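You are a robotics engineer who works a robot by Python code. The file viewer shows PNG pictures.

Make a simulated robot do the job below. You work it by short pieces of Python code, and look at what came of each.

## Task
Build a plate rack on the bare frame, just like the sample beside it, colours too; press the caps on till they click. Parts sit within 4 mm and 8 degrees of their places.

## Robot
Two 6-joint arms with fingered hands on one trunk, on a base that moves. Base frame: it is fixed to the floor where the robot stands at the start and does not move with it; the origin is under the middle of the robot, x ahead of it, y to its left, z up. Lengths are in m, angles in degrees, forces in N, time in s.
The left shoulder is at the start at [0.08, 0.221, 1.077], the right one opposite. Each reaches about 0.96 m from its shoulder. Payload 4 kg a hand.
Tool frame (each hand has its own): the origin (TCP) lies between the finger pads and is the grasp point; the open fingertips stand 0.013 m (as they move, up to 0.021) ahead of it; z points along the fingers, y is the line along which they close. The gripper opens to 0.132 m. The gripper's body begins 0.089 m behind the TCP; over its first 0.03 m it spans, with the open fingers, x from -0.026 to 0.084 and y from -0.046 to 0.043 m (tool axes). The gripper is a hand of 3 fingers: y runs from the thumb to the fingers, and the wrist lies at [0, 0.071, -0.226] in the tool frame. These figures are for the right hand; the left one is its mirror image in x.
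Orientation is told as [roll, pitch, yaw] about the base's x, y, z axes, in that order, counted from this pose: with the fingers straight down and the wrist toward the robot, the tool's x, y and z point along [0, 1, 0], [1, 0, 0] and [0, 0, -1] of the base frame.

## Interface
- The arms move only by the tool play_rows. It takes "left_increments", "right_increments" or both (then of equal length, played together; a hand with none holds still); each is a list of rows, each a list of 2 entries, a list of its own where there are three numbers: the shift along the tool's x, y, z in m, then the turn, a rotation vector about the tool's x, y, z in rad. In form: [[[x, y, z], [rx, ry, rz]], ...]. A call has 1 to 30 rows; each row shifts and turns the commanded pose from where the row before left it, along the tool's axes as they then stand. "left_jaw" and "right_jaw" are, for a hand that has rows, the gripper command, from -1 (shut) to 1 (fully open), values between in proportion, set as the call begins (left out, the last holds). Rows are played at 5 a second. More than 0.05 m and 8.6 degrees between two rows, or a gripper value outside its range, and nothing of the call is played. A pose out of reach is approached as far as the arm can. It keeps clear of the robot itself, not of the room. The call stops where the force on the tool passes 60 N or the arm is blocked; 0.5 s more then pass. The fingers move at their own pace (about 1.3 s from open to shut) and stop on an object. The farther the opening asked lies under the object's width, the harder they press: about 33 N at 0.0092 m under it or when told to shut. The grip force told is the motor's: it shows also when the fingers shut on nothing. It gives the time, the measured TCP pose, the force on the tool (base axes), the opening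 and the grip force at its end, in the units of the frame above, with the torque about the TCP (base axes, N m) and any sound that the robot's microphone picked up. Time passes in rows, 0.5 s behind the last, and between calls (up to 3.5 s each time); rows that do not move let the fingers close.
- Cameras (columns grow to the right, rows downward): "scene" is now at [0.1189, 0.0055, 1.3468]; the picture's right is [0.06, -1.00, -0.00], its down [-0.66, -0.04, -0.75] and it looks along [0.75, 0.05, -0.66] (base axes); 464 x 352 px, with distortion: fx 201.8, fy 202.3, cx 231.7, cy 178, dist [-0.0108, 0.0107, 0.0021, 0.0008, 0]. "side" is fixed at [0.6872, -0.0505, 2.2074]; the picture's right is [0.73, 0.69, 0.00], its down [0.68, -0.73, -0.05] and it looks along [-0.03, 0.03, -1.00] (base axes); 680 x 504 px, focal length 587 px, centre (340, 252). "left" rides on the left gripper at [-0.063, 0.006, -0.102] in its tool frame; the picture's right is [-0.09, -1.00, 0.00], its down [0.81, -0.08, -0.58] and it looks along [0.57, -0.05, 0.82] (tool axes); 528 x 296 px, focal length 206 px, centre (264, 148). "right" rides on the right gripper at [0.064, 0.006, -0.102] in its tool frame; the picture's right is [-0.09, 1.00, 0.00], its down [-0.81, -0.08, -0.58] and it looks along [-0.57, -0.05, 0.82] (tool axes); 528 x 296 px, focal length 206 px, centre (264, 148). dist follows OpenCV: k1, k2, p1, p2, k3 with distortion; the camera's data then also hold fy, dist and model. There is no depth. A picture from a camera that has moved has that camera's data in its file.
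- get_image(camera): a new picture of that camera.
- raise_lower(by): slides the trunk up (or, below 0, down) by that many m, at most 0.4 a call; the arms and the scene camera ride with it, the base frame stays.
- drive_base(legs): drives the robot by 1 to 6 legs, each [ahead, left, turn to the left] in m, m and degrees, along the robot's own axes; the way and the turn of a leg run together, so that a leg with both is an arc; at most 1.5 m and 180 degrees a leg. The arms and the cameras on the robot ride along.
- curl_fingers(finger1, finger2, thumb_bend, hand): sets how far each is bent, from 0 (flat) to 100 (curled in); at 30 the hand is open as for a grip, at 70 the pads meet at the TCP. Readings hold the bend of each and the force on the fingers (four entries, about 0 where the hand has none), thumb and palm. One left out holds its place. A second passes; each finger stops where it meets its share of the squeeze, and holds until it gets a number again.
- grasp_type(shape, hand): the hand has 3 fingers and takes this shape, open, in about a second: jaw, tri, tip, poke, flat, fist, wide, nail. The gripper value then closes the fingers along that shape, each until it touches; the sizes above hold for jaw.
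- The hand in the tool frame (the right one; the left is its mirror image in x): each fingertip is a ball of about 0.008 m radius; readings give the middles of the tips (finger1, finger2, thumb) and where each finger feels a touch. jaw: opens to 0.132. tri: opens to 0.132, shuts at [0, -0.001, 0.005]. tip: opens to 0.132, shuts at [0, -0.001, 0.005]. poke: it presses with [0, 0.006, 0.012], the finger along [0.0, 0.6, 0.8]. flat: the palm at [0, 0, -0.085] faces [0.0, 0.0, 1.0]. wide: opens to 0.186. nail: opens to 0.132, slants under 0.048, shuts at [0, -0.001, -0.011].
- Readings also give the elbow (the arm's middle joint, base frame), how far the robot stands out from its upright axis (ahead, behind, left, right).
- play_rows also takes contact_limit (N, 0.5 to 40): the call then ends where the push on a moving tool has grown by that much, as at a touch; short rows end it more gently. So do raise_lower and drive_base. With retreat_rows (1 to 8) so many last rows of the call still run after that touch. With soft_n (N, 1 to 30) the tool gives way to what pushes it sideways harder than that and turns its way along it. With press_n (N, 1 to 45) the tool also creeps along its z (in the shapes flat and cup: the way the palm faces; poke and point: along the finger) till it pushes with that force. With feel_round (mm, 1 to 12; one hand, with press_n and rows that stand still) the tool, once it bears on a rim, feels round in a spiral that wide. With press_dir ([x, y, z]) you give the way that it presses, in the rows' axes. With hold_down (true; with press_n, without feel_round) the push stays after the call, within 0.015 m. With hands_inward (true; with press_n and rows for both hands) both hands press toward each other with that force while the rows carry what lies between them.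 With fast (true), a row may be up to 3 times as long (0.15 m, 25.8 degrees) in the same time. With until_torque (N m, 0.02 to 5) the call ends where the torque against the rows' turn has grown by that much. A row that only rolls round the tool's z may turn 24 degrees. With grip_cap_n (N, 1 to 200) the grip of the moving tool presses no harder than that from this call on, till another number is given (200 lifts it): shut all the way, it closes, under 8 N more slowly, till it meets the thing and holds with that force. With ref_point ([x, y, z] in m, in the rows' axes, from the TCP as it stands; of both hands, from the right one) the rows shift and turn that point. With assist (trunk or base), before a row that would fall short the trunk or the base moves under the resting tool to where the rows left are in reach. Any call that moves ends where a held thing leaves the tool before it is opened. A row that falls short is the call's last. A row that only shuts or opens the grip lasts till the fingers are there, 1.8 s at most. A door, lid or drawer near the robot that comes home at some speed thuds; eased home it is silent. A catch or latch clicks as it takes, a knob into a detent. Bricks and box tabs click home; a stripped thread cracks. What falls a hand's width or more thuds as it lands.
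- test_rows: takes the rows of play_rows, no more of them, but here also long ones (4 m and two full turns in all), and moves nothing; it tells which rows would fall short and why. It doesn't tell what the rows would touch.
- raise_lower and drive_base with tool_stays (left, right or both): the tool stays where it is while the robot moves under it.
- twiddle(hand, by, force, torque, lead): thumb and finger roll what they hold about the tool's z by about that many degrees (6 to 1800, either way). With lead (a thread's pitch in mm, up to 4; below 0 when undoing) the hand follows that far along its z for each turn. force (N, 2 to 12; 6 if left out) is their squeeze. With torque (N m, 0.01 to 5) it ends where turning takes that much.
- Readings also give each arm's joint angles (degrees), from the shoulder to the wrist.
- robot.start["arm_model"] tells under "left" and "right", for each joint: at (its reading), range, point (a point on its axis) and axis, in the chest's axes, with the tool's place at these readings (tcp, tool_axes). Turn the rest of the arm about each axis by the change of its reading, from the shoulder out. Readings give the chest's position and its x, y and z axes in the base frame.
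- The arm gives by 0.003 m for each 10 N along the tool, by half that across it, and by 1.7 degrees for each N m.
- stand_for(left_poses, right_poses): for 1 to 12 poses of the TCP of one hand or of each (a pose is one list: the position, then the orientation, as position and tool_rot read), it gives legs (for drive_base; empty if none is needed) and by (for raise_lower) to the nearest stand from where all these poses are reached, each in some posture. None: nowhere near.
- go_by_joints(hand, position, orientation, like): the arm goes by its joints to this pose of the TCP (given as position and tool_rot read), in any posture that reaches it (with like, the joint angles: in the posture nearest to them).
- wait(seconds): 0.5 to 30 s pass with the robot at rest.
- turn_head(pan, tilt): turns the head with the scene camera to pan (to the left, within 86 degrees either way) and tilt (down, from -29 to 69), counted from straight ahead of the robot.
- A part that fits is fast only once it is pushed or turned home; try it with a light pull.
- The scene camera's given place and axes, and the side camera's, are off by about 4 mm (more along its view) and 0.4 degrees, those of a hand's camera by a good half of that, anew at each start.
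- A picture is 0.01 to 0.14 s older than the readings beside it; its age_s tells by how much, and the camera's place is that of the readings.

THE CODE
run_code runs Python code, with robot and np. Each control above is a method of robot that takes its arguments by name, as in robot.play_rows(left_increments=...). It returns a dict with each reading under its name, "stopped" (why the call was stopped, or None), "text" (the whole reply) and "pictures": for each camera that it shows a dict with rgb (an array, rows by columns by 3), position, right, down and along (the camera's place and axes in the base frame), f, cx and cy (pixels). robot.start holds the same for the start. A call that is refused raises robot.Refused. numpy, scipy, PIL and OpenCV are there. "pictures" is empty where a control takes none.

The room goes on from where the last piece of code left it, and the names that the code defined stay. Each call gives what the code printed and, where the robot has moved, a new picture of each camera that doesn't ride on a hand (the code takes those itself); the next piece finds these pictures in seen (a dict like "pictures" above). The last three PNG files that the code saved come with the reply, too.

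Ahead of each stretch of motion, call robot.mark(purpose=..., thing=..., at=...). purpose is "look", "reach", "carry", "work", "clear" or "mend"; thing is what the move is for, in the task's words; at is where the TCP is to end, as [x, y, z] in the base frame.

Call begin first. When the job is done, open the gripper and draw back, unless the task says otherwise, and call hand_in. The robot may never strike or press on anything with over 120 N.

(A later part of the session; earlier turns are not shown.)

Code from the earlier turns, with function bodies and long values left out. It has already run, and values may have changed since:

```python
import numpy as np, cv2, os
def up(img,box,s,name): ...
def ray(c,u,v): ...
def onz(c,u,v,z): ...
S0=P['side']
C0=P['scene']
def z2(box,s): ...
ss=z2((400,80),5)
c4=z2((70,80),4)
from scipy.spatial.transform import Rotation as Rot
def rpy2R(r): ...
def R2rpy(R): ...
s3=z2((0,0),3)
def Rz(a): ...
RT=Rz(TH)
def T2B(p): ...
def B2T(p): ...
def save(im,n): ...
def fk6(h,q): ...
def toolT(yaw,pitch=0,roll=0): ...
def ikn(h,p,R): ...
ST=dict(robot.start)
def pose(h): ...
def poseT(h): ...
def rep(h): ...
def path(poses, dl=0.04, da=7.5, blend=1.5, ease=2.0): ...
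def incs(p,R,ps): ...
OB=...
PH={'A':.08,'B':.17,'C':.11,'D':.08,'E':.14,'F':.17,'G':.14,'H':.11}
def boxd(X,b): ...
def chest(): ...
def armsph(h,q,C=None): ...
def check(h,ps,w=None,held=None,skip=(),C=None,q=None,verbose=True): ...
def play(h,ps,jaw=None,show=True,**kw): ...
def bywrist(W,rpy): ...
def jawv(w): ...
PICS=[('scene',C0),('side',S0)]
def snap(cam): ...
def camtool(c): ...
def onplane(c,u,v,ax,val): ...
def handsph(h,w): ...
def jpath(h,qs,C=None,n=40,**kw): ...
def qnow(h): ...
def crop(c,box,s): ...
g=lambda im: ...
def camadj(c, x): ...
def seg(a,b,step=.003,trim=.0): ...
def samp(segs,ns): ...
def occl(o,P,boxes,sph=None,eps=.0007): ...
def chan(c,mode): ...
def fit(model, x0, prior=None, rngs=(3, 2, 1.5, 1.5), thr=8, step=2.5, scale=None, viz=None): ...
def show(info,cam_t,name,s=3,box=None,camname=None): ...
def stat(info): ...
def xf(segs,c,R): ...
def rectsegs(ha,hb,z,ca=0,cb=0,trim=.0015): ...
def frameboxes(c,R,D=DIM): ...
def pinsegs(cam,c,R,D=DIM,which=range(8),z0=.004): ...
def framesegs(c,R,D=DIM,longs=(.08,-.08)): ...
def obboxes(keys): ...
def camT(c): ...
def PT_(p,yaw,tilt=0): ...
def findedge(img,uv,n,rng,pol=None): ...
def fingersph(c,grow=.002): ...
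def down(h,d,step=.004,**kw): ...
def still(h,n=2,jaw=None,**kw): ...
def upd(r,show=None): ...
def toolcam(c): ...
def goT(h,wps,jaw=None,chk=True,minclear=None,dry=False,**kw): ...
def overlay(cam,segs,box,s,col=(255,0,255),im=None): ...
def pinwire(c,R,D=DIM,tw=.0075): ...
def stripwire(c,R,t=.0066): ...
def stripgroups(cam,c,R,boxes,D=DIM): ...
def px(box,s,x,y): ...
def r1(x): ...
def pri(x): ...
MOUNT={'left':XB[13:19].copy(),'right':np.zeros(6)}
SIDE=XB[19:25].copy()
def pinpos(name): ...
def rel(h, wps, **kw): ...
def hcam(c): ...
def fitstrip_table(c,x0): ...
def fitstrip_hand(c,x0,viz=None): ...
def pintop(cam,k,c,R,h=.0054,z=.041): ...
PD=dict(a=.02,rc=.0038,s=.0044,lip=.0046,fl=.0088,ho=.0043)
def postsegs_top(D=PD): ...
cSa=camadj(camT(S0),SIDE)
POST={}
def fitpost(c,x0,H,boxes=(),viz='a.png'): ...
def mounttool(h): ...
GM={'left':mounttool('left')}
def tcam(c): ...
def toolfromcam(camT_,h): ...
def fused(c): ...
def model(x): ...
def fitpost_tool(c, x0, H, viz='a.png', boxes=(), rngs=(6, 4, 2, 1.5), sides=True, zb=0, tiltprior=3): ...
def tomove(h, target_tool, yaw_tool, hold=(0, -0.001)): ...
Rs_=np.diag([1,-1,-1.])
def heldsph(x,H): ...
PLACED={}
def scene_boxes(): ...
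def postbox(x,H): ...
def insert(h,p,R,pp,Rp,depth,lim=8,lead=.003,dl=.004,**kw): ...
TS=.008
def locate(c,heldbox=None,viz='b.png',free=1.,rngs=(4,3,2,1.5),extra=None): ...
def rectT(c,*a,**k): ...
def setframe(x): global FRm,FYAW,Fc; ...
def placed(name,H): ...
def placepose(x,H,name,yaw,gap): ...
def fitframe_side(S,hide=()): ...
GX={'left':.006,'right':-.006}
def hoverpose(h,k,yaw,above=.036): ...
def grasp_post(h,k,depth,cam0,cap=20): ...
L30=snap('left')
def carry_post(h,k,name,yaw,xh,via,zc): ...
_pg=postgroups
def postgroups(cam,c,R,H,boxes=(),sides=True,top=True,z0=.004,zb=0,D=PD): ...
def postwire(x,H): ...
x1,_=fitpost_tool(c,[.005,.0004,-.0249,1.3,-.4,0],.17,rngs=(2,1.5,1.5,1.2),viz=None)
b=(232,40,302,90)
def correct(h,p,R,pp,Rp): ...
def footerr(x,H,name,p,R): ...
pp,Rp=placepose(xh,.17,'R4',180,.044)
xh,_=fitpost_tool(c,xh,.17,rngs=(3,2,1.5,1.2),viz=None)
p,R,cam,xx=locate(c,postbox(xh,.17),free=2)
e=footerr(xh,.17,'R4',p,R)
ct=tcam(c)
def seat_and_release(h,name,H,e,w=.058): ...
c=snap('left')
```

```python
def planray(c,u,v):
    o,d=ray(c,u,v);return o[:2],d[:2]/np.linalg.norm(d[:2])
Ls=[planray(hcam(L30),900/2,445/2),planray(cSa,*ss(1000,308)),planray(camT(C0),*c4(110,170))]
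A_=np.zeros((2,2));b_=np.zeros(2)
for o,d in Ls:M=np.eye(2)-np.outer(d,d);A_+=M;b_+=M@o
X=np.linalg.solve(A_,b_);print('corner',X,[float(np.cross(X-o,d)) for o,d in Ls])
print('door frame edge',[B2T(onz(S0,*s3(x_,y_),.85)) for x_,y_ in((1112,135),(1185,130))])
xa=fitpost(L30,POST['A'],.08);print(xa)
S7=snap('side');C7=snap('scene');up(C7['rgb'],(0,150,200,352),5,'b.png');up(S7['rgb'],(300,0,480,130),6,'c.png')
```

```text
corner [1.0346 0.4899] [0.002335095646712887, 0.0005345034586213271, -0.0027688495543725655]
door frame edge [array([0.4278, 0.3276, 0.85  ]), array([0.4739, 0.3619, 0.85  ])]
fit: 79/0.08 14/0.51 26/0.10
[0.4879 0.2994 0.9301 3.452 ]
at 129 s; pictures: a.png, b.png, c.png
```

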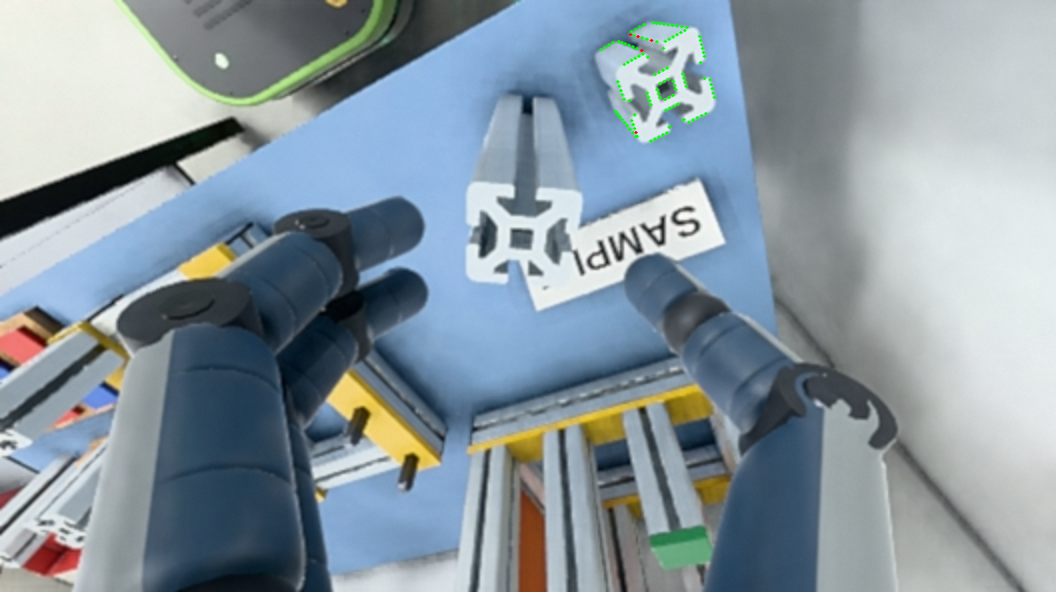

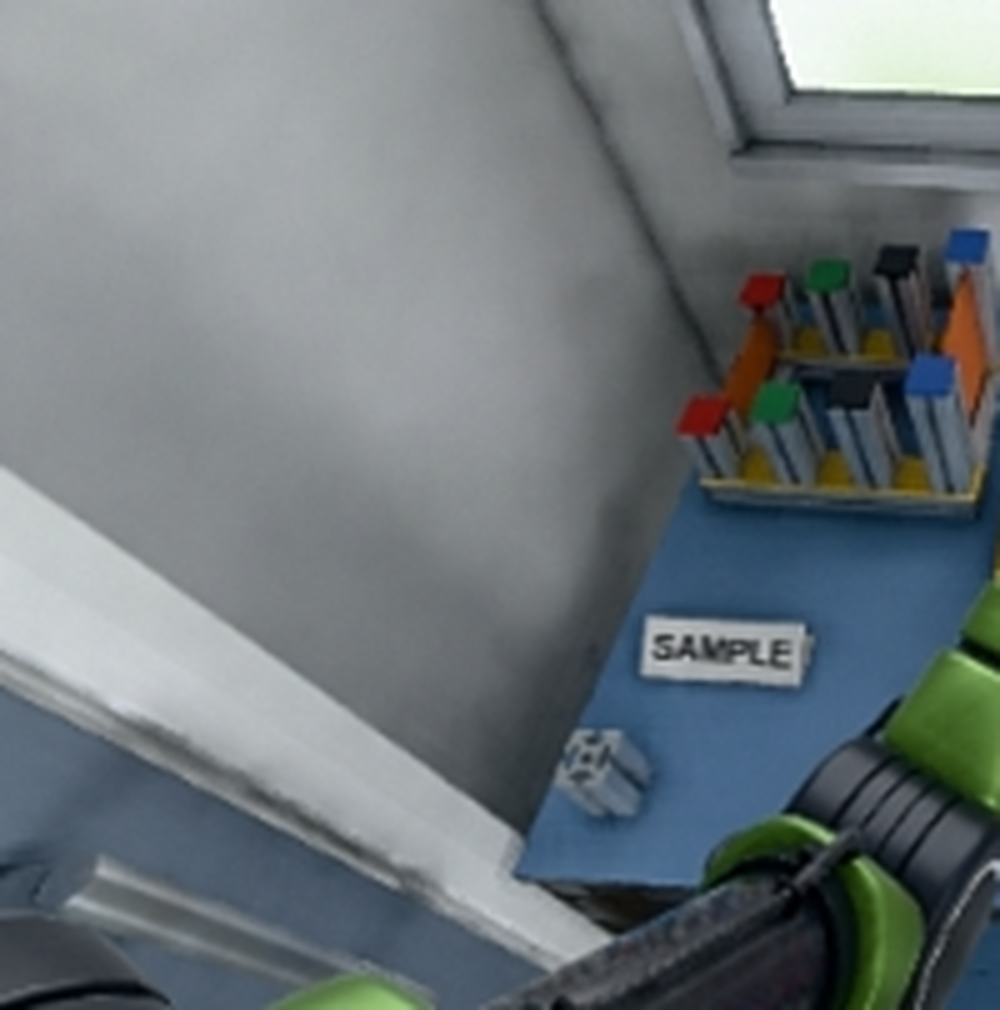

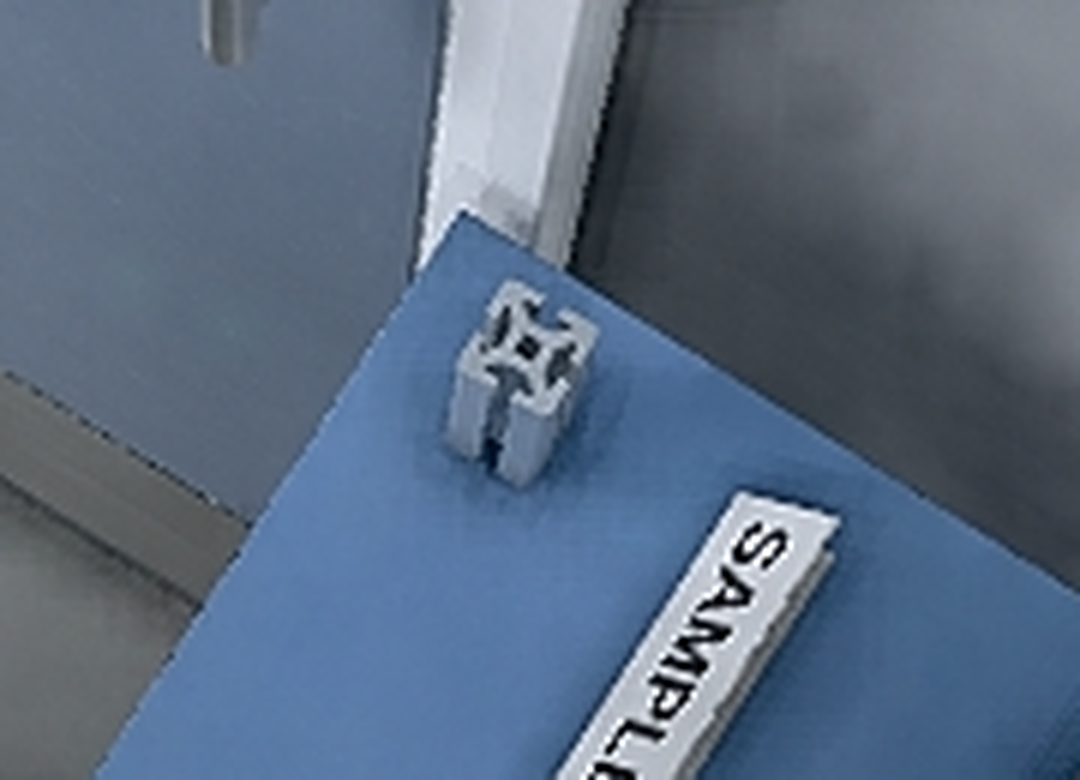

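```python
cs7=camadj(camT(S7),SIDE);cc7=camT(C7);s6=z2((300,0),6);c5=z2((0,150),5)
def inter(l1,l2):
    (o1,d1),(o2,d2)=l1,l2;t=np.linalg.solve(np.c_[d1,-d2],o2-o1);return o1+d1*t[0]
print('far front edge',inter(planray(cs7,*s6(562,115)),planray(cc7,*c5(260,652))))
print('far back edge?',inter(planray(cs7,*s6(600,135)),planray(cc7,*c5(260,652))))
print('near front edge',inter(planray(cs7,*s6(435,120)),planray(cc7,*c5(150,722))))
OB['wall']=(.45-.3*np.sin(np.radians(10)),.385+.3*np.cos(np.radians(10)),1.5,.30,0,2.5,10)
OB['doorframe']=(.42,.40,.045,.04,0,2.5,10)
POST['A']=np.array([.4875,.2985,3.3]);OB['A']=(.4875,.2985,.02,.02,.85,.93,3.3)
for yaw in(-86.7,-176.7):
    pz,Rz_=hoverpose('left','A',yaw,-.021)
    q=ikn('left',chest()[1].T@(T2B(pz)-chest()[0]),chest()[1].T@RT@Rz_)
    check('left',[(T2B(pz),RT@Rz_)],w=.058,q=q)
```

```text
far front edge [0.4511 0.3731]
far back edge? [0.4596 0.3945]
near front edge [0.401  0.3705]
rows 1 joint margin (np.float64(47.2), 'j6', 0) max dq 0 q end [  34.   -4.   90.  -37.  -68. -112.] | clear: hand-doorframe 5mm@0, hand-A 9mm@0, hand-wall 25mm@0, hand-top 46mm@0, arm-doorframe 71mm@0, hand-sign 77mm@0
rows 1 joint margin (np.float64(48.5), 'j7', 0) max dq 0 q end [ 50.  -4.  90.  33. -60. 123.] | clear: hand-doorframe -15mm@0, arm-doorframe -12mm@0, hand-wall -0mm@0, arm-wall 8mm@0, hand-A 9mm@0, hand-sign 44mm@0
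at 129 s; pictures: none, as the robot has not moved
```

```python
OB['doorframe']=(.424,.412,.030,.04,0,2.5,5)
robot.mark(purpose='reach',thing='second short post',at=T2B((*POST['A'][:2],.91)).tolist())
p,R=poseT('left');hp=hoverpose('left','A',-86.7)
r=goT('left',[((p[0],p[1],1.115),R),((.60,.02,1.09),toolT(-145)),((.495,.24,.995),toolT(-97)),hp],w=.058,blend=1.5)
c=snap('left')
xh=grasp_post('left','A',.021,c)
```

```text
rows 18 joint margin (np.float64(17.4), 'j7', 2) max dq 6 q end [  34.   -5.  100.  -35.  -76. -117.] | clear: hand-PR4 8mm@0, hand-doorframe 18mm@17, hand-wall 25mm@17, hand-A 27mm@17, hand-panT 67mm@0, arm-doorframe 79mm@17
left T [0.4792 0.2987 0.966 ] rpy [  0.3   0.2 -86.8] F [ 0.2 -0.1  0.6] M [0.01 0.04 0.03] w 0.0578 gf 0.1 q [  34.   -6.  101.  -35.  -75. -118.] t 133.6
fit: 98/0.14 26/0.41 38/0.09 6/0.13
seen [0.488  0.2979 0.9277 3.2925]
shift [ 0.0013 -0.0005] turn [-0.24    0.2887  0.0658]
left T [0.4807 0.2969 0.909 ] rpy [ -0.3   0.1 -86.2] F [ 0.7 -0.3  1. ] M [0.04 0.02 0.02] w 0.0578 gf 0.0 q [  33.   -4.   90.  -37.  -69. -111.] t 135.0
fit: 105/0.17 48/0.49 65/0.11 9/0.17
in tool [ 0.0056 -0.0007 -0.0185 -0.2067  0.469   0.5522]
left T [0.4809 0.2969 0.909 ] rpy [ -0.3   0.  -86.2] F [-0.9  0.6  0.1] M [-0.01  0.    0.01] w 0.037 gf 19.7 q [  33.   -4.   90.  -37.  -69. -111.] t 136.6
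[[-0.011, 0.0206, 0.005], [0.0121, 0.0214, 0.0047], [0.0, -0.0186, 0.003]] [9.7, 9.9, 0.1, 0.0, 19.3, 0.0]
fit: 106/0.16 50/0.30 59/0.11 9/0.13
gripped [ 0.005   0.0013 -0.0198  1.3057  0.5146  0.6281]
at 137 s; pictures: scene, side, a.png
```

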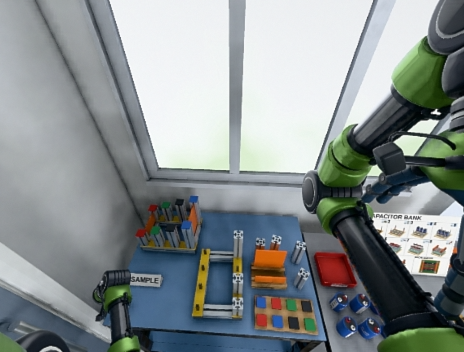

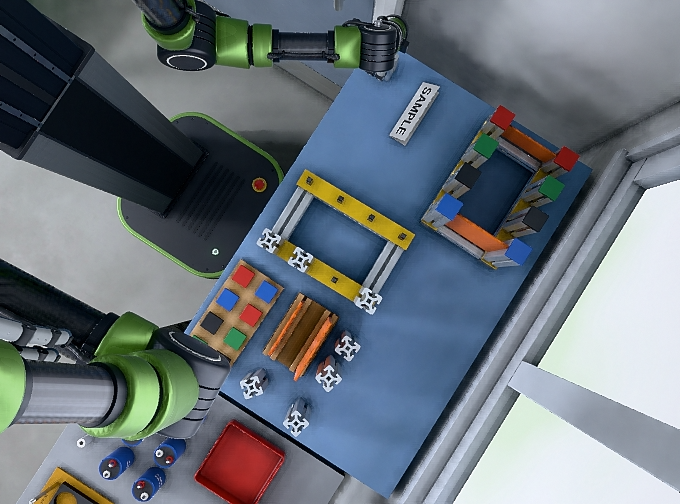

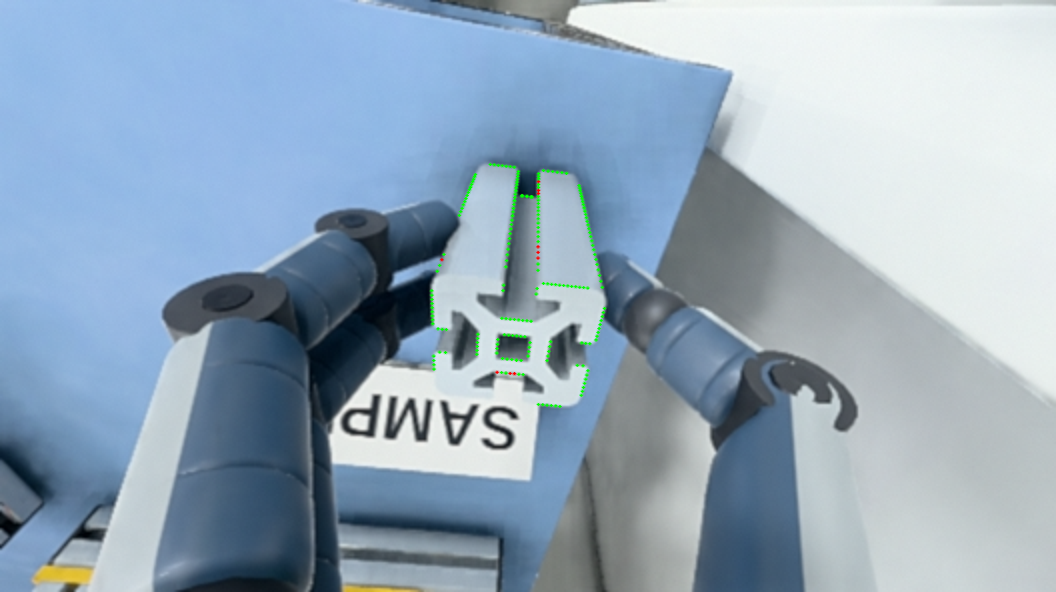

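```python
def carry_post(h,k,name,yaw,xh,via,zc,z1=None,dry=False):
    H=PH[k];robot.mark(purpose='carry',thing='%d mm post'%round(H*1000),at=T2B(pinpos(name)+[0,0,H-.015]).tolist())
    p,R=poseT(h);pp,Rp=placepose(xh,H,name,yaw,.046);OB.pop(k,None)
    wp=[((p[0],p[1],z1 or zc),R)]+via+[(np.r_[pp[:2],max(pp[2]+.014,zc-.005)],Rp),(pp,Rp)]
    r=goT(h,wp,held=heldsph(xh,H),w=.04,blend=1.6,dl=.035,dry=dry)
    if dry:return
    c=snap(h);xh,sd=fitpost_tool(c,xh,H);print(xh)
    p,R,cam,xx=locate(c,postbox(xh,H),free=2)
    pp,Rp=placepose(xh,H,name,yaw,.046);print('corr',(pp-p)*1e3,Rot.from_matrix(Rp@R.T).as_rotvec(degrees=True));e=footerr(xh,H,name,p,R)
    return xh,p,R,pp,Rp
xh,p,R,pp,Rp=carry_post('left','A','L1',180,xh,[((.485,.13,1.015),toolT(-130))],1.02,z1=.96)
```

```text
rows 17 joint margin (np.float64(11.2), 'j7', 16) max dq 5 q end [ -15.  -22.  122.  -13.  -63. -161.] | clear: held-top 7mm@0, held-pL1 7mm@16, hand-doorframe 19mm@0, hand-wall 26mm@0, held-frame 46mm@16, hand-top 54mm@0
left T [ 0.4874 -0.0199  1.0045] rpy [  -0.8   -1.2 -177.7] F [-0.5 -0.7 -1.9] M [ 0.02 -0.01 -0.03] w 0.0362 gf 19.9 q [ -14.  -22.  122.  -12.  -63. -161.] t 140.4
fit: 133/0.15 50/0.24 57/0.22 9/0.14
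[ 0.0054  0.0007 -0.0194  1.0512  0.1337  0.5005]
fit: 61/0.30 50/0.14 149/0.10 25/0.31
locate: off [-0.9683 -0.8801 -0.4607] [0.0781 0.0353 0.1065] strips [-0.2148 -0.1834 -0.0524  0.     -0.0344  0.0062] sd [0.4422 0.4278 0.6483]
corr [ 1.7737 -0.3366  0.0258] [-0.6408 -0.2347  0.0216]
foot off (mm) [-2.   1.  45.9] tilt [-0.23  0.64]
at 140 s; pictures: scene, side, a.png, b.png
```

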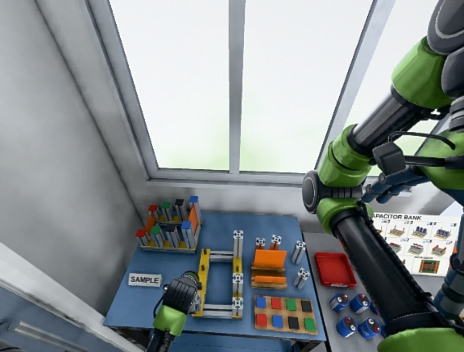

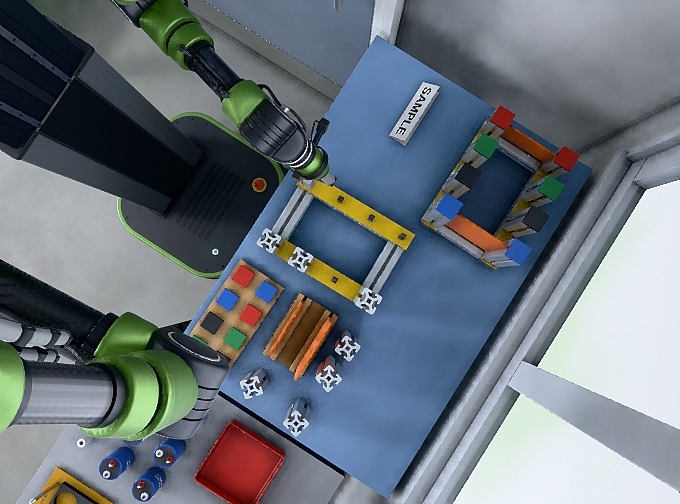

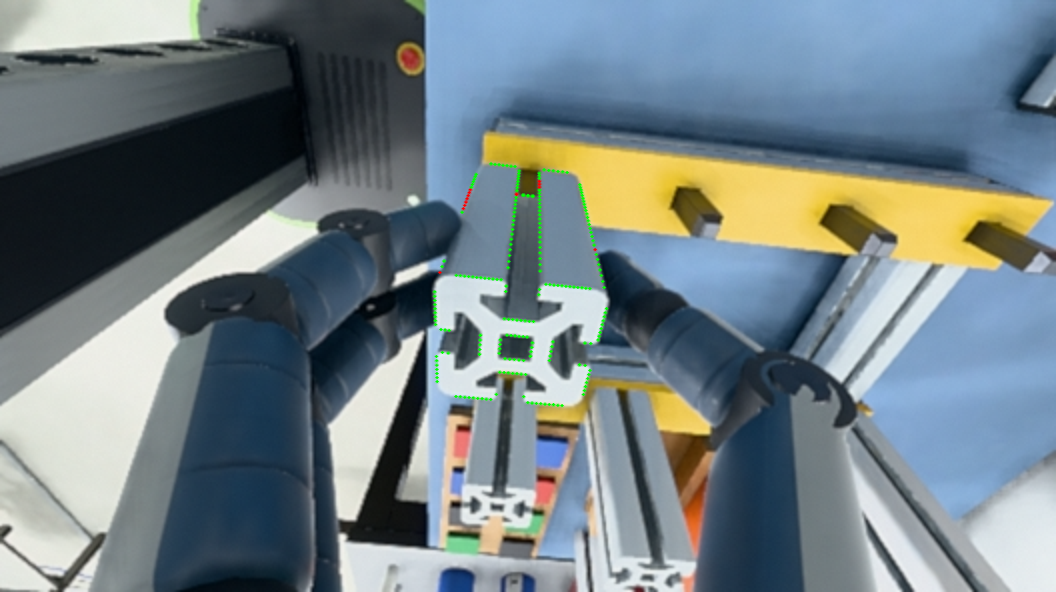

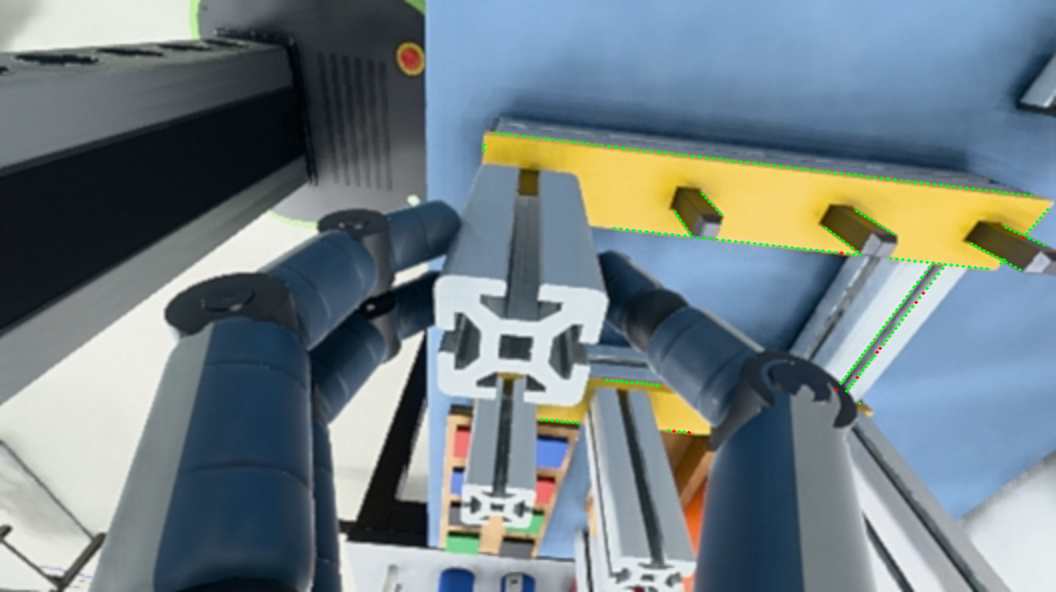

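```python
def seat_and_release(h,name,H,p,R,pp,Rp,gap0=.046,w=.058):
    z0=poseT(h)[0][2]+(pp-p)[2]
    insert(h,p,R,pp,Rp,gap0+.006)
    gap=poseT(h)[0][2]-(z0-gap0);print('gap to seat (mm)',round(gap*1e3,1))
    if abs(gap)>.0035: raise RuntimeError('not seated')
    robot.mark(purpose='clear',thing='%d mm post on its pin'%round(H*1000),at=(pose(h)[0]+[0,0,.05]).tolist())
    still(h,2,jaw=jawv(w));print(ST.get(h+'_touch'));placed(name,H)
    if ST.get(h+'_touch'): raise RuntimeError('still touching')
seat_and_release('left','L1',.08,p,R,pp,Rp)
c=snap('left');up(c['rgb'],(0,0,528,296),2,'a.png')
p,R=poseT('left')
r=goT('left',[((p[0],p[1],1.03),R),((.50,.19,1.07),toolT(-135))],w=.058,blend=2)
# plan the right arm's unfolding
for k in 'EFGH':
    pz,Rz_=hoverpose('right',k,POST[k][2]-90)
    print(k,np.round(ikn('right',chest()[1].T@(T2B(pz)-chest()[0]),chest()[1].T@RT@Rz_)))
print(qnow('right'))
```

```text
STOPPED: stopped in row 15 (left hand): the force on the tool changed by as much as was asked; the commanded pose now lies on the row's line, as far along as the tool got
left T [ 0.4912 -0.0198  0.9601] rpy [   0.    -1.  -177.8] F [-2.  -0.2  1.5] M [0.02 0.03 0.01] w 0.0362 gf 20.1 q [ -14.  -22.  115.  -12.  -55. -160.] t 144.1
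gap to seat (mm) 1.6
left T [ 0.4911 -0.0198  0.9597] rpy [   0.    -0.9 -177.8] F [ 0.1 -0.1  0.5] M [ 0.01  0.02 -0.02] w 0.0578 gf 0.1 q [ -14.  -22.  114.  -13.  -55. -160.] t 145.4
None
rows 10 joint margin (np.float64(9.4), 'j7', 2) max dq 6 q end [  22.  -14.  126.  -15.  -75. -158.] | clear: hand-PL1 6mm@0, hand-pL2 36mm@0, hand-frame 57mm@0, hand-top 105mm@0, hand-pL3 106mm@0, hand-doorframe 121mm@9
left T [0.4995 0.1883 1.0677] rpy [   0.    -0.4 -134.9] F [ 0.6 -0.  -0.1] M [-0.03 -0.04 -0.01] w 0.0576 gf 0.0 q [  23.  -14.  126.  -15.  -75. -158.] t 147.9
E [ -5.  31.  63.  39. -87. 100.]
F [  1.  27.  73.  39. -89. 107.]
G [ 14.  30.  64.  40. -94.  91.]
H [ 16.   6.  94.  37. -84. 113.]
[ -3.9  75.9 129.4  -2.8 114.8   1.8]
at 148 s; pictures: scene, side, a.png
```

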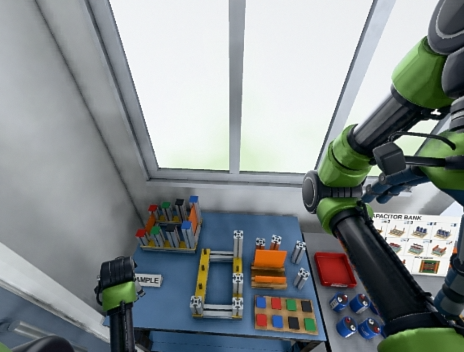

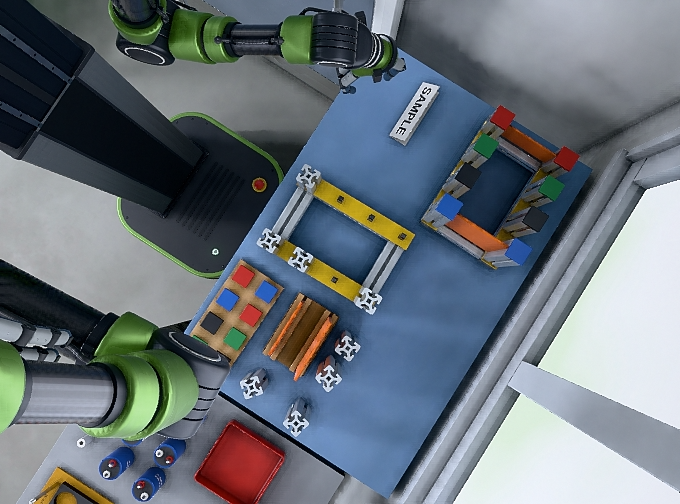

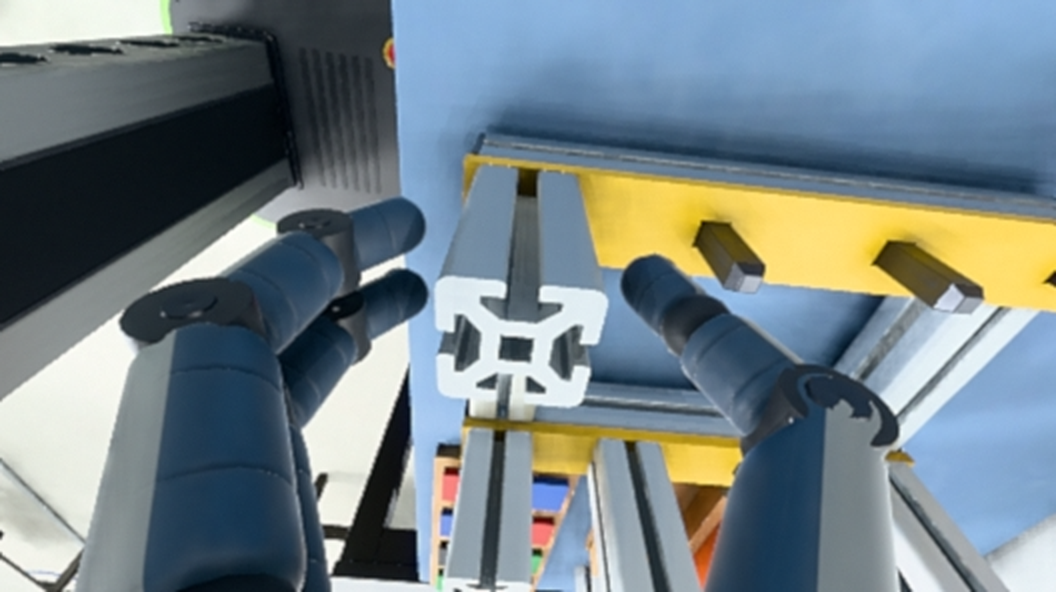

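```python
OB['table2']=(.7,-.96,.4,.39,0,.95,0)
pz,Rz_=hoverpose('right','H',POST['H'][2]-90,.10)
qg=ikn('right',chest()[1].T@(T2B(pz)-chest()[0]),chest()[1].T@RT@Rz_);q0=qnow('right');print(qg)
c_,Ca=chest();p0=pose('right')[0];p1=T2B(pz)
for t in np.linspace(0,1,11):
    q=q0*(1-t)+qg*t;p,R,ps_,_=fk6('right',q);p=Ca@p+c_;R=Ca@R;Hs=handsph('right',.132);X=B2T(Hs[:,:3]@R.T+p)
    dd=(p1-p0)/np.linalg.norm(p1-p0);dev=np.linalg.norm(np.cross(p-p0,dd))
    print('%.1f'%t,np.round(B2T(p),3),'wrist',np.round(B2T(Ca@ps_[4]+c_),2),'dev %.2f'%dev,'min clear %.3f'%min((boxd(X,b)-Hs[:,3]).min() for b in OB.values()))
```

```text
[ 16.3287   7.0897 102.8006  36.7121 -92.1756 119.058 ]
0.0 [ 0.38  -0.39   1.617] wrist [ 0.45 -0.39  1.84] dev 0.00 min clear 0.509
0.1 [ 0.323 -0.428  1.656] wrist [ 0.5  -0.4   1.81] dev 0.06 min clear 0.462
0.2 [ 0.315 -0.467  1.734] wrist [ 0.54 -0.41  1.77] dev 0.09 min clear 0.419
0.3 [ 0.372 -0.503  1.815] wrist [ 0.58 -0.42  1.73] dev 0.15 min clear 0.382
0.4 [ 0.491 -0.534  1.859] wrist [ 0.61 -0.44  1.68] dev 0.26 min clear 0.352
0.5 [ 0.641 -0.559  1.831] wrist [ 0.63 -0.46  1.62] dev 0.37 min clear 0.330
0.6 [ 0.779 -0.573  1.722] wrist [ 0.64 -0.47  1.56] dev 0.44 min clear 0.206
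0.7 [ 0.86  -0.571  1.549] wrist [ 0.65 -0.49  1.49] dev 0.43 min clear 0.119
0.8 [ 0.86  -0.55   1.351] wrist [ 0.64 -0.51  1.42] dev 0.34 min clear 0.117
0.9 [ 0.777 -0.514  1.176] wrist [ 0.62 -0.52  1.35] dev 0.18 min clear 0.172
1.0 [ 0.636 -0.47   1.06 ] wrist [ 0.59 -0.53  1.29] dev 0.00 min clear 0.027
at 148 s; pictures: none, as the robot has not moved
```

```python
pz,Rz_=hoverpose('right','H',POST['H'][2]-90,.20)
qg=ikn('right',chest()[1].T@(T2B(pz)-chest()[0]),chest()[1].T@RT@Rz_);print(qg)
def q7(q): return [float(q[0]),float(q[1]),0.,float(q[2]),float(q[3]),float(q[4]),float(q[5])]
robot.mark(purpose='reach',thing='second 110 mm post',at=T2B((*POST['H'][:2],.94)).tolist())
try:
    r=upd(robot.go_by_joints(hand='right',position=T2B(pz).tolist(),orientation=R2rpy(RT@Rz_).tolist(),like=q7(qg)),'right')
except robot.Refused as ex: print('refused',ex)
```

```text
[  16.331    12.7406  113.3132   38.2179 -105.0452  128.9865]
right T [ 0.6347 -0.4714  1.1596] rpy [  -0.1   -0.3 -127.9] F [-0.3  0.5 -0.4] M [ 0.01 -0.   -0.03] w 0.1318 gf 0.1 q [  16.   13.  114.   38. -105.  129.] t 155.9
at 156 s; pictures: scene, side
```

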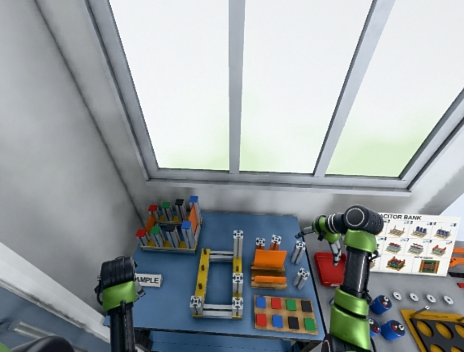

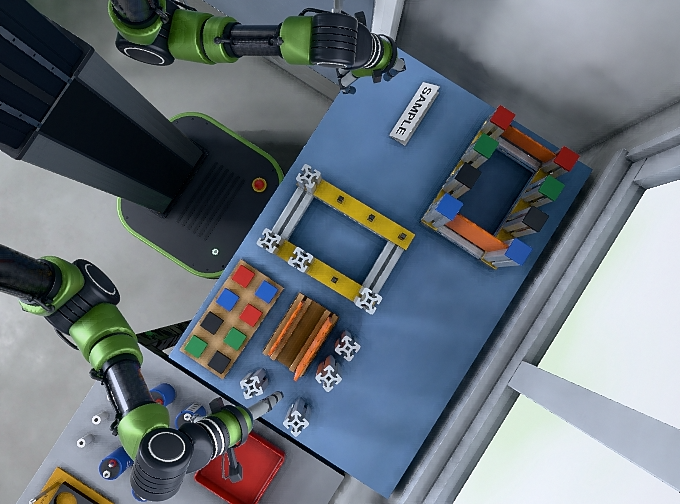

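```python
Ra=snap('right');S8=snap('side');cs8=camadj(camT(S8),SIDE)
for k in 'EFGH':
    xx,sd,info=fit(lambda x:postgroups(cs8,np.r_[x[:2],.85+PH[k]],Rz(x[2]),PH[k],sides=False),POST[k],None,rngs=(1.5,1,1),step=.8);print(k,xx,POST[k])
print(fitframe_side(S8))
r=goT('right',[hoverpose('right','H',POST['H'][2]-90,.04)],jaw=jawv(.058),w=.10,dl=.03)
Rb=snap('right')
up(np.vstack([Ra['rgb'],Rb['rgb']]),(0,0,528,592),2,'a.png')
```

```text
E [ 0.7545 -0.2851 -4.3491] [ 0.7546 -0.2851 -4.4649]
F [  0.7528  -0.3538 -15.844 ] [  0.7528  -0.3538 -15.5812]
G [  0.7485  -0.4715 -12.5735] [  0.7485  -0.4715 -12.4675]
H [  0.6306  -0.4671 -38.0958] [  0.6306  -0.4671 -38.2366]
fit: 76/0.09 89/0.08 48/0.07
[ 0.6109 -0.1024  1.831 ]
rows 8 joint margin (np.float64(10.5), 'j6', 0) max dq 4 q end [ 16.   6.  94.  37. -84. 113.] | clear: hand-panT 17mm@7, hand-H 43mm@7, hand-table2 57mm@7, hand-G 58mm@7, hand-F 69mm@7, hand-panS 72mm@7
right T [ 0.6383 -0.469   1.0014] rpy [   0.1    0.1 -128.5] F [-0.5 -0.4  0.3] M [ 0.01 -0.01 -0.03] w 0.057 gf 0.0 q [ 16.   6.  95.  37. -84. 114.] t 158.0
at 158 s; pictures: scene, side, a.png
```

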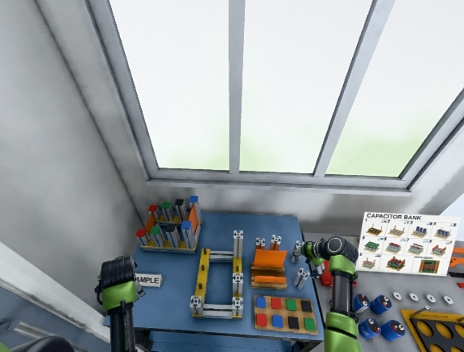

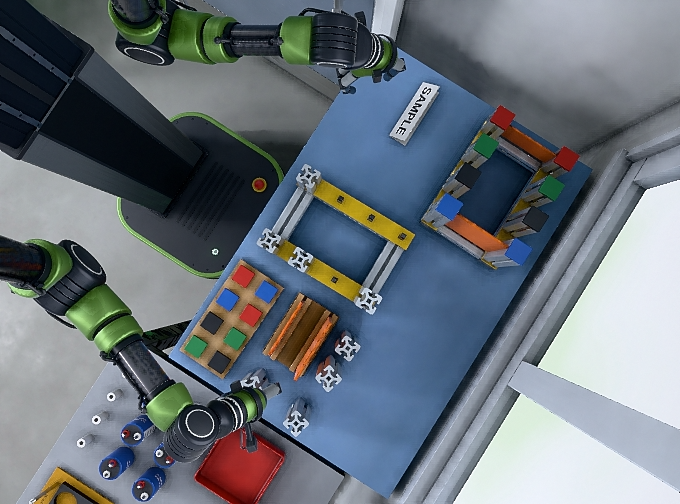

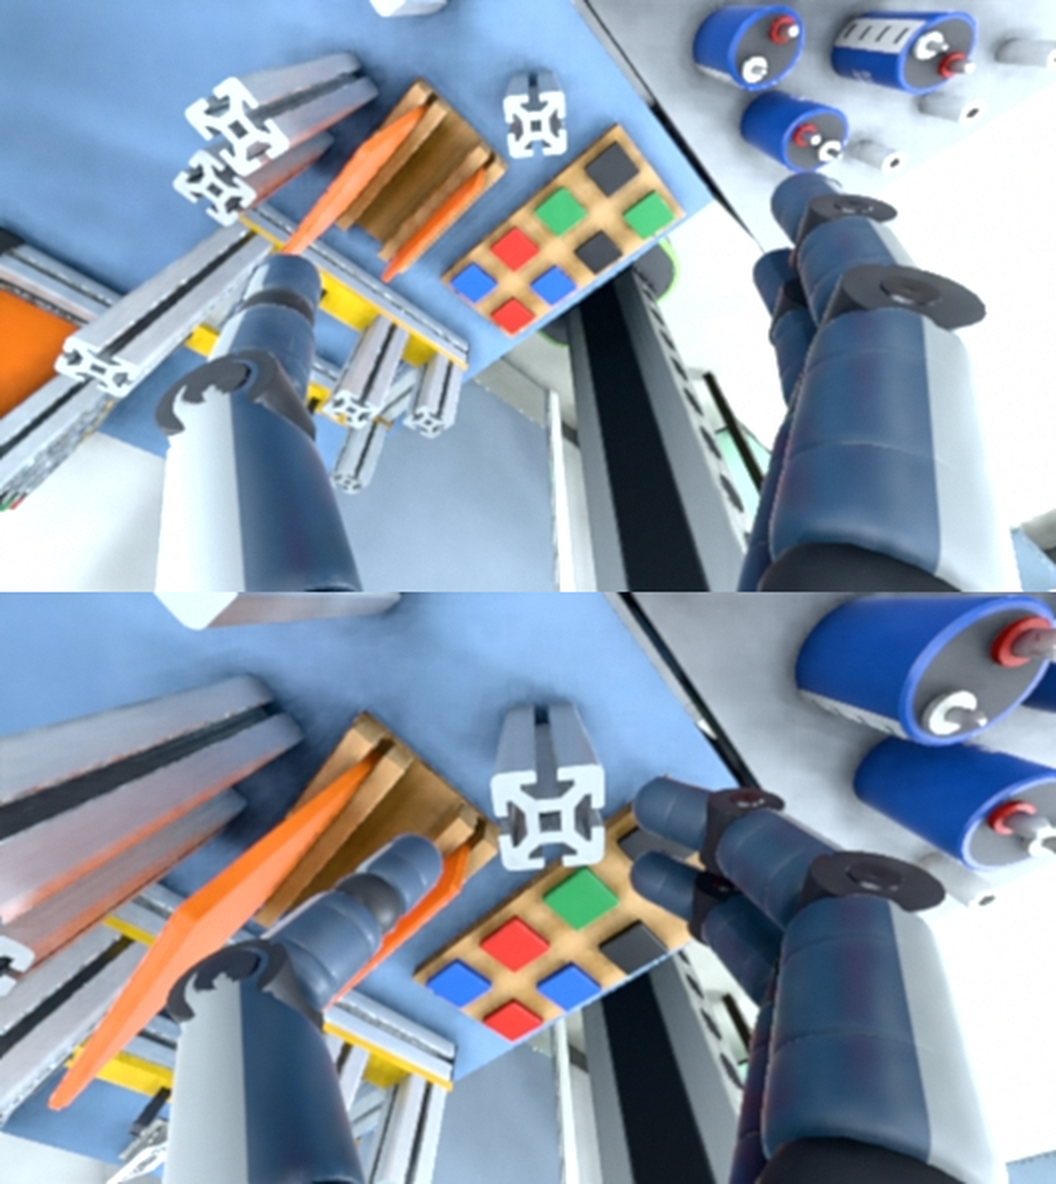

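```python
GM['right']=mounttool('right')
def tipsegs(cam,tip,r,toward):
    # arc of the ball's outline on the side that faces 'toward'
    v=tip-cam['position'];L_=np.linalg.norm(v);v=v/L_;e1=toward-v*(toward@v);e1/=np.linalg.norm(e1);e2=np.cross(v,e1);rr=r/np.sqrt(1-(r/L_)**2)
    A=np.radians(np.arange(-70,71,10));Pn=[tip+rr*(np.cos(a)*e1+np.sin(a)*e2) for a in A]
    return list(zip(Pn[:-1],Pn[1:]))
def tipgroup(cam,c,r,dt=np.zeros(3)):
    cam={k:v for k,v in cam.items() if k!='tool'};S=[]
    for t in c['tips']:S+=tipsegs(cam,t+dt,r,np.array([0,-np.sign(t[1])*.55,.83]))
    return dict(cam=cam,segs=S,inside=None,mode='c',thr=10)
lp=[c for n,c in PICS if n=='left' and abs(c['w']-.058)<.002 and c['tips'][2,2]>0]
for c in lp[:1]+lp[3:4]+lp[-3:-2]:
    ct=tcam(c);xx,sd,info=fit(lambda x:[tipgroup(ct,c,x[3],x[:3])],[0,0,0,.008],lambda x:np.r_[x[:3]/.002],rngs=(4,3,2),step=1.5);print(xx,end=' ');stat(info)
show(info,ct,'a.png',5,(170,80,370,180))
```

```text
right 2 given mount [ 0.0635  0.0064 -0.102 ] sd [0.001  0.0012 0.0011]
[-0.0016 -0.0009  0.0006  0.0086] fit: 38/0.50
[-0.0009 -0.0002  0.0021  0.0084] fit: 42/0.27
[ 0.     -0.0003  0.0037  0.0082] fit: 39/0.24
at 158 s; pictures: a.png
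```

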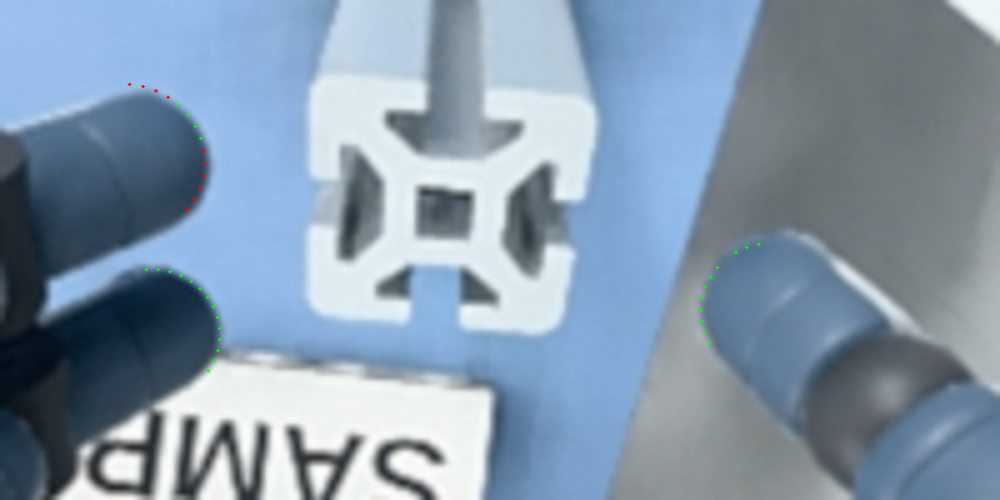

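```python
def nomtips(c):
    w=c['w'];y=w/2+.008;d=dict(c);t=np.array(c['tips']);d['tips']=(t+np.array([[np.sign(t[0,0])*.012,y,.005],[np.sign(t[1,0])*.012,y,.005],[0,-y-.001,.004]]))/2;return d
def fusedcam(c,mount,noise):
    old=MOUNT[c['cam']].copy();MOUNT[c['cam']]=np.zeros(6);p,R=fused(c);MOUNT[c['cam']]=mount;t=tcam(c);MOUNT[c['cam']]=old
    R=Rot.from_rotvec(np.radians(noise[3:])).as_matrix()@R;p=p+noise[:3];d=dict(BASE[id(c)]);d['position']=p+R@t['position']
    for k in('right','down','along'):d[k]=R@t[k]
    t['rgb']=d['rgb'];t['_c']=d['_c']
    return d,t
BASE={}
for c in(Ra,Rb):
    BASE[id(c)]=camT(c)
    for m in 'gyc':chan(BASE[id(c)],m)
PW={k:(np.r_[POST[k][:2],.85+PH[k]],POST[k][2],PH[k]) for k in 'EFH'}
for n in('R1','R2','R4'):PW[n]=(pinpos(n)+[0,0,TS+PLACED[n]],FYAW,PLACED[n])
keys=list(PW)
def model(x):
    G=[]
    for i,c in enumerate((Ra,Rb)):
        cam,t=fusedcam(c,x[:6],x[6+6*i:12+6*i])
        for j,k in enumerate(keys):
            if i==1 and k!='H':continue
            X,a,H=PW[k];G+=postgroups(cam,X+np.r_[x[18:20]+x[20+3*j:22+3*j],0],Rz(a+x[22+3*j]),H,boxes=obboxes(['F']) if k=='E' else [],sides=(k=='H' and i==1))
        g_=tipgroup(t,nomtips(c),.0083);g_['w']=.35;G.append(g_)
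    return G
x0=np.zeros(38);x0[:3]=[-.001,-.001,.003]
pri=lambda x:np.r_[x[:3]/.004,x[3:6]/.004,x[6:18]/np.tile([5e-4]*3+[.1]*3,2),x[18:20]/.0015,x[20:]/np.tile([6e-4,6e-4,1.],6)]
XR,sd,info=fit(model,x0,pri,rngs=(6,4,2,1.5),step=2);stat(info);print(XR[:6],sd[:6]);print(XR[6:18],XR[18:20],XR[20:].reshape(6,3))
show(info,BASE[id(Ra)],'a.png',2);show(info,BASE[id(Rb)],'b.png',2)
```

```text
fit: 46/0.14 69/0.27 56/0.31 26/0.18 26/0.22 49/0.25 41/0.65 96/0.11 30/0.30 33/0.38 6/0.09 39/0.69
[-0.0034  0.0011  0.0034  0.0046  0.0024 -0.0024] [0.0003 0.0003 0.0003 0.0017 0.002  0.0017]
[ 0.0006  0.0006 -0.0009 -0.1047 -0.0037 -0.0053 -0.0005 -0.0003 -0.0007  0.0637 -0.0357 -0.0012] [-0.0017 -0.0028] [[-0.0006 -0.0008  0.1324]
 [-0.0005 -0.0003 -0.0134]
 [ 0.0005  0.0002  0.1948]
 [ 0.0003 -0.      0.1031]
 [-0.     -0.0001 -0.0235]
 [ 0.      0.0005  0.4146]]
at 158 s; pictures: a.png, b.png
```

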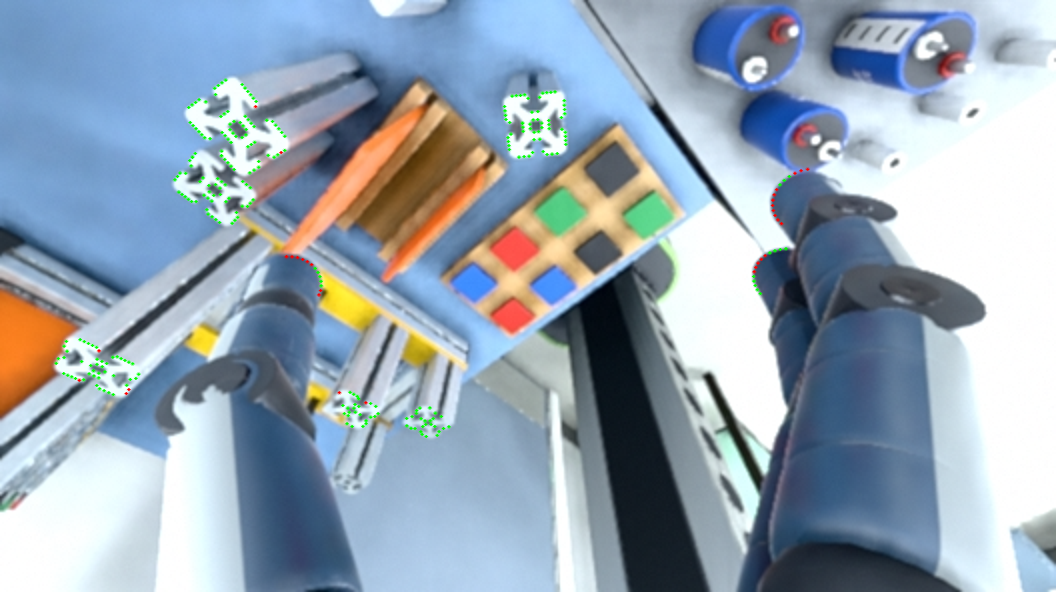

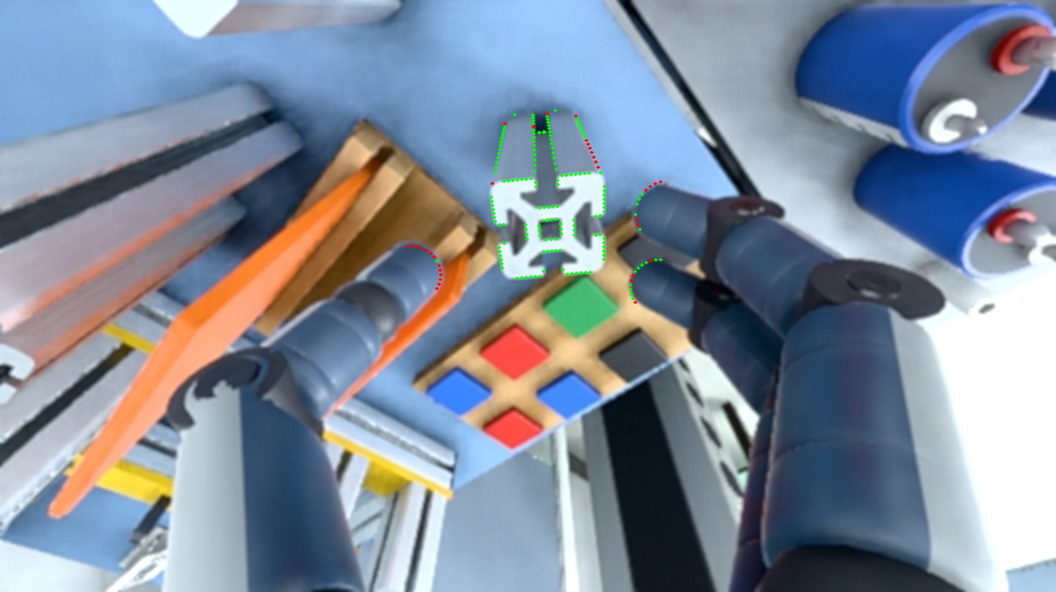

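```python
MOUNT['right']=XR[:6].copy();WOFF={'left':np.zeros(3),'right':np.r_[-XR[18:20],0]}
def pose(h): return np.array(ST[h+'_position'],float)+T2B(WOFF[h]),rpy2R(ST[h+'_tool_rot'])
def snap(cam):
    c=dict(robot.get_image(camera=cam)['pictures'][cam]);c['cam']=cam;c['t']=ST['time_s']
    if cam in('left','right'):c['tool']=pose(cam);c['w']=ST[cam+'_grip_width'];c['tips']=np.array(ST[cam+'_fingertips']);c['position']=c['position']+T2B(WOFF[cam])
    PICS.append((cam,c));return c
for c in(Ra,Rb):
    c['position']=c['position']+T2B(WOFF['right']);c['tool']=(c['tool'][0]+T2B(WOFF['right']),c['tool'][1])
GX['left']=.005;GX['right']=-.0063
xh=grasp_post('right','H',.022,Rb)
```

```text
fit: 97/0.09 30/0.36 33/0.46 6/0.07
seen [  0.6315  -0.4676   0.9607 -38.0691]
shift [-0.0031 -0.0032] turn [-0.0069  0.0874  0.3796]
right T [ 0.6367 -0.4666  0.9369] rpy [   0.1    0.  -128.5] F [0.4 0.8 0.3] M [-0.01 -0.02  0.01] w 0.0575 gf 0.0 q [ 16.   6.  84.  38. -76. 107.] t 159.4
fit: 138/0.14 58/0.27 69/0.33 9/0.07
in tool [-0.0057  0.0019 -0.0221 -0.3216 -0.0048 -0.6448]
right T [ 0.6366 -0.4667  0.9365] rpy [   0.1    0.  -128.5] F [-0.1 -0.2  0.4] M [-0.04 -0.02 -0.01] w 0.0363 gf 19.9 q [ 16.   6.  84.  38. -76. 107.] t 160.9
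[[0.0114, 0.0214, 0.0047], [-0.012, 0.021, 0.0049], [-0.0003, -0.0189, 0.0029]] [9.9, 9.8, 0.0, 0.0, 19.7, 0.0]
fit: 137/0.12 60/0.24 58/0.29 9/0.12
gripped [-0.0055  0.0008 -0.0234  0.3812  0.4986 -0.6522]
at 161 s; pictures: scene, side, a.png
```

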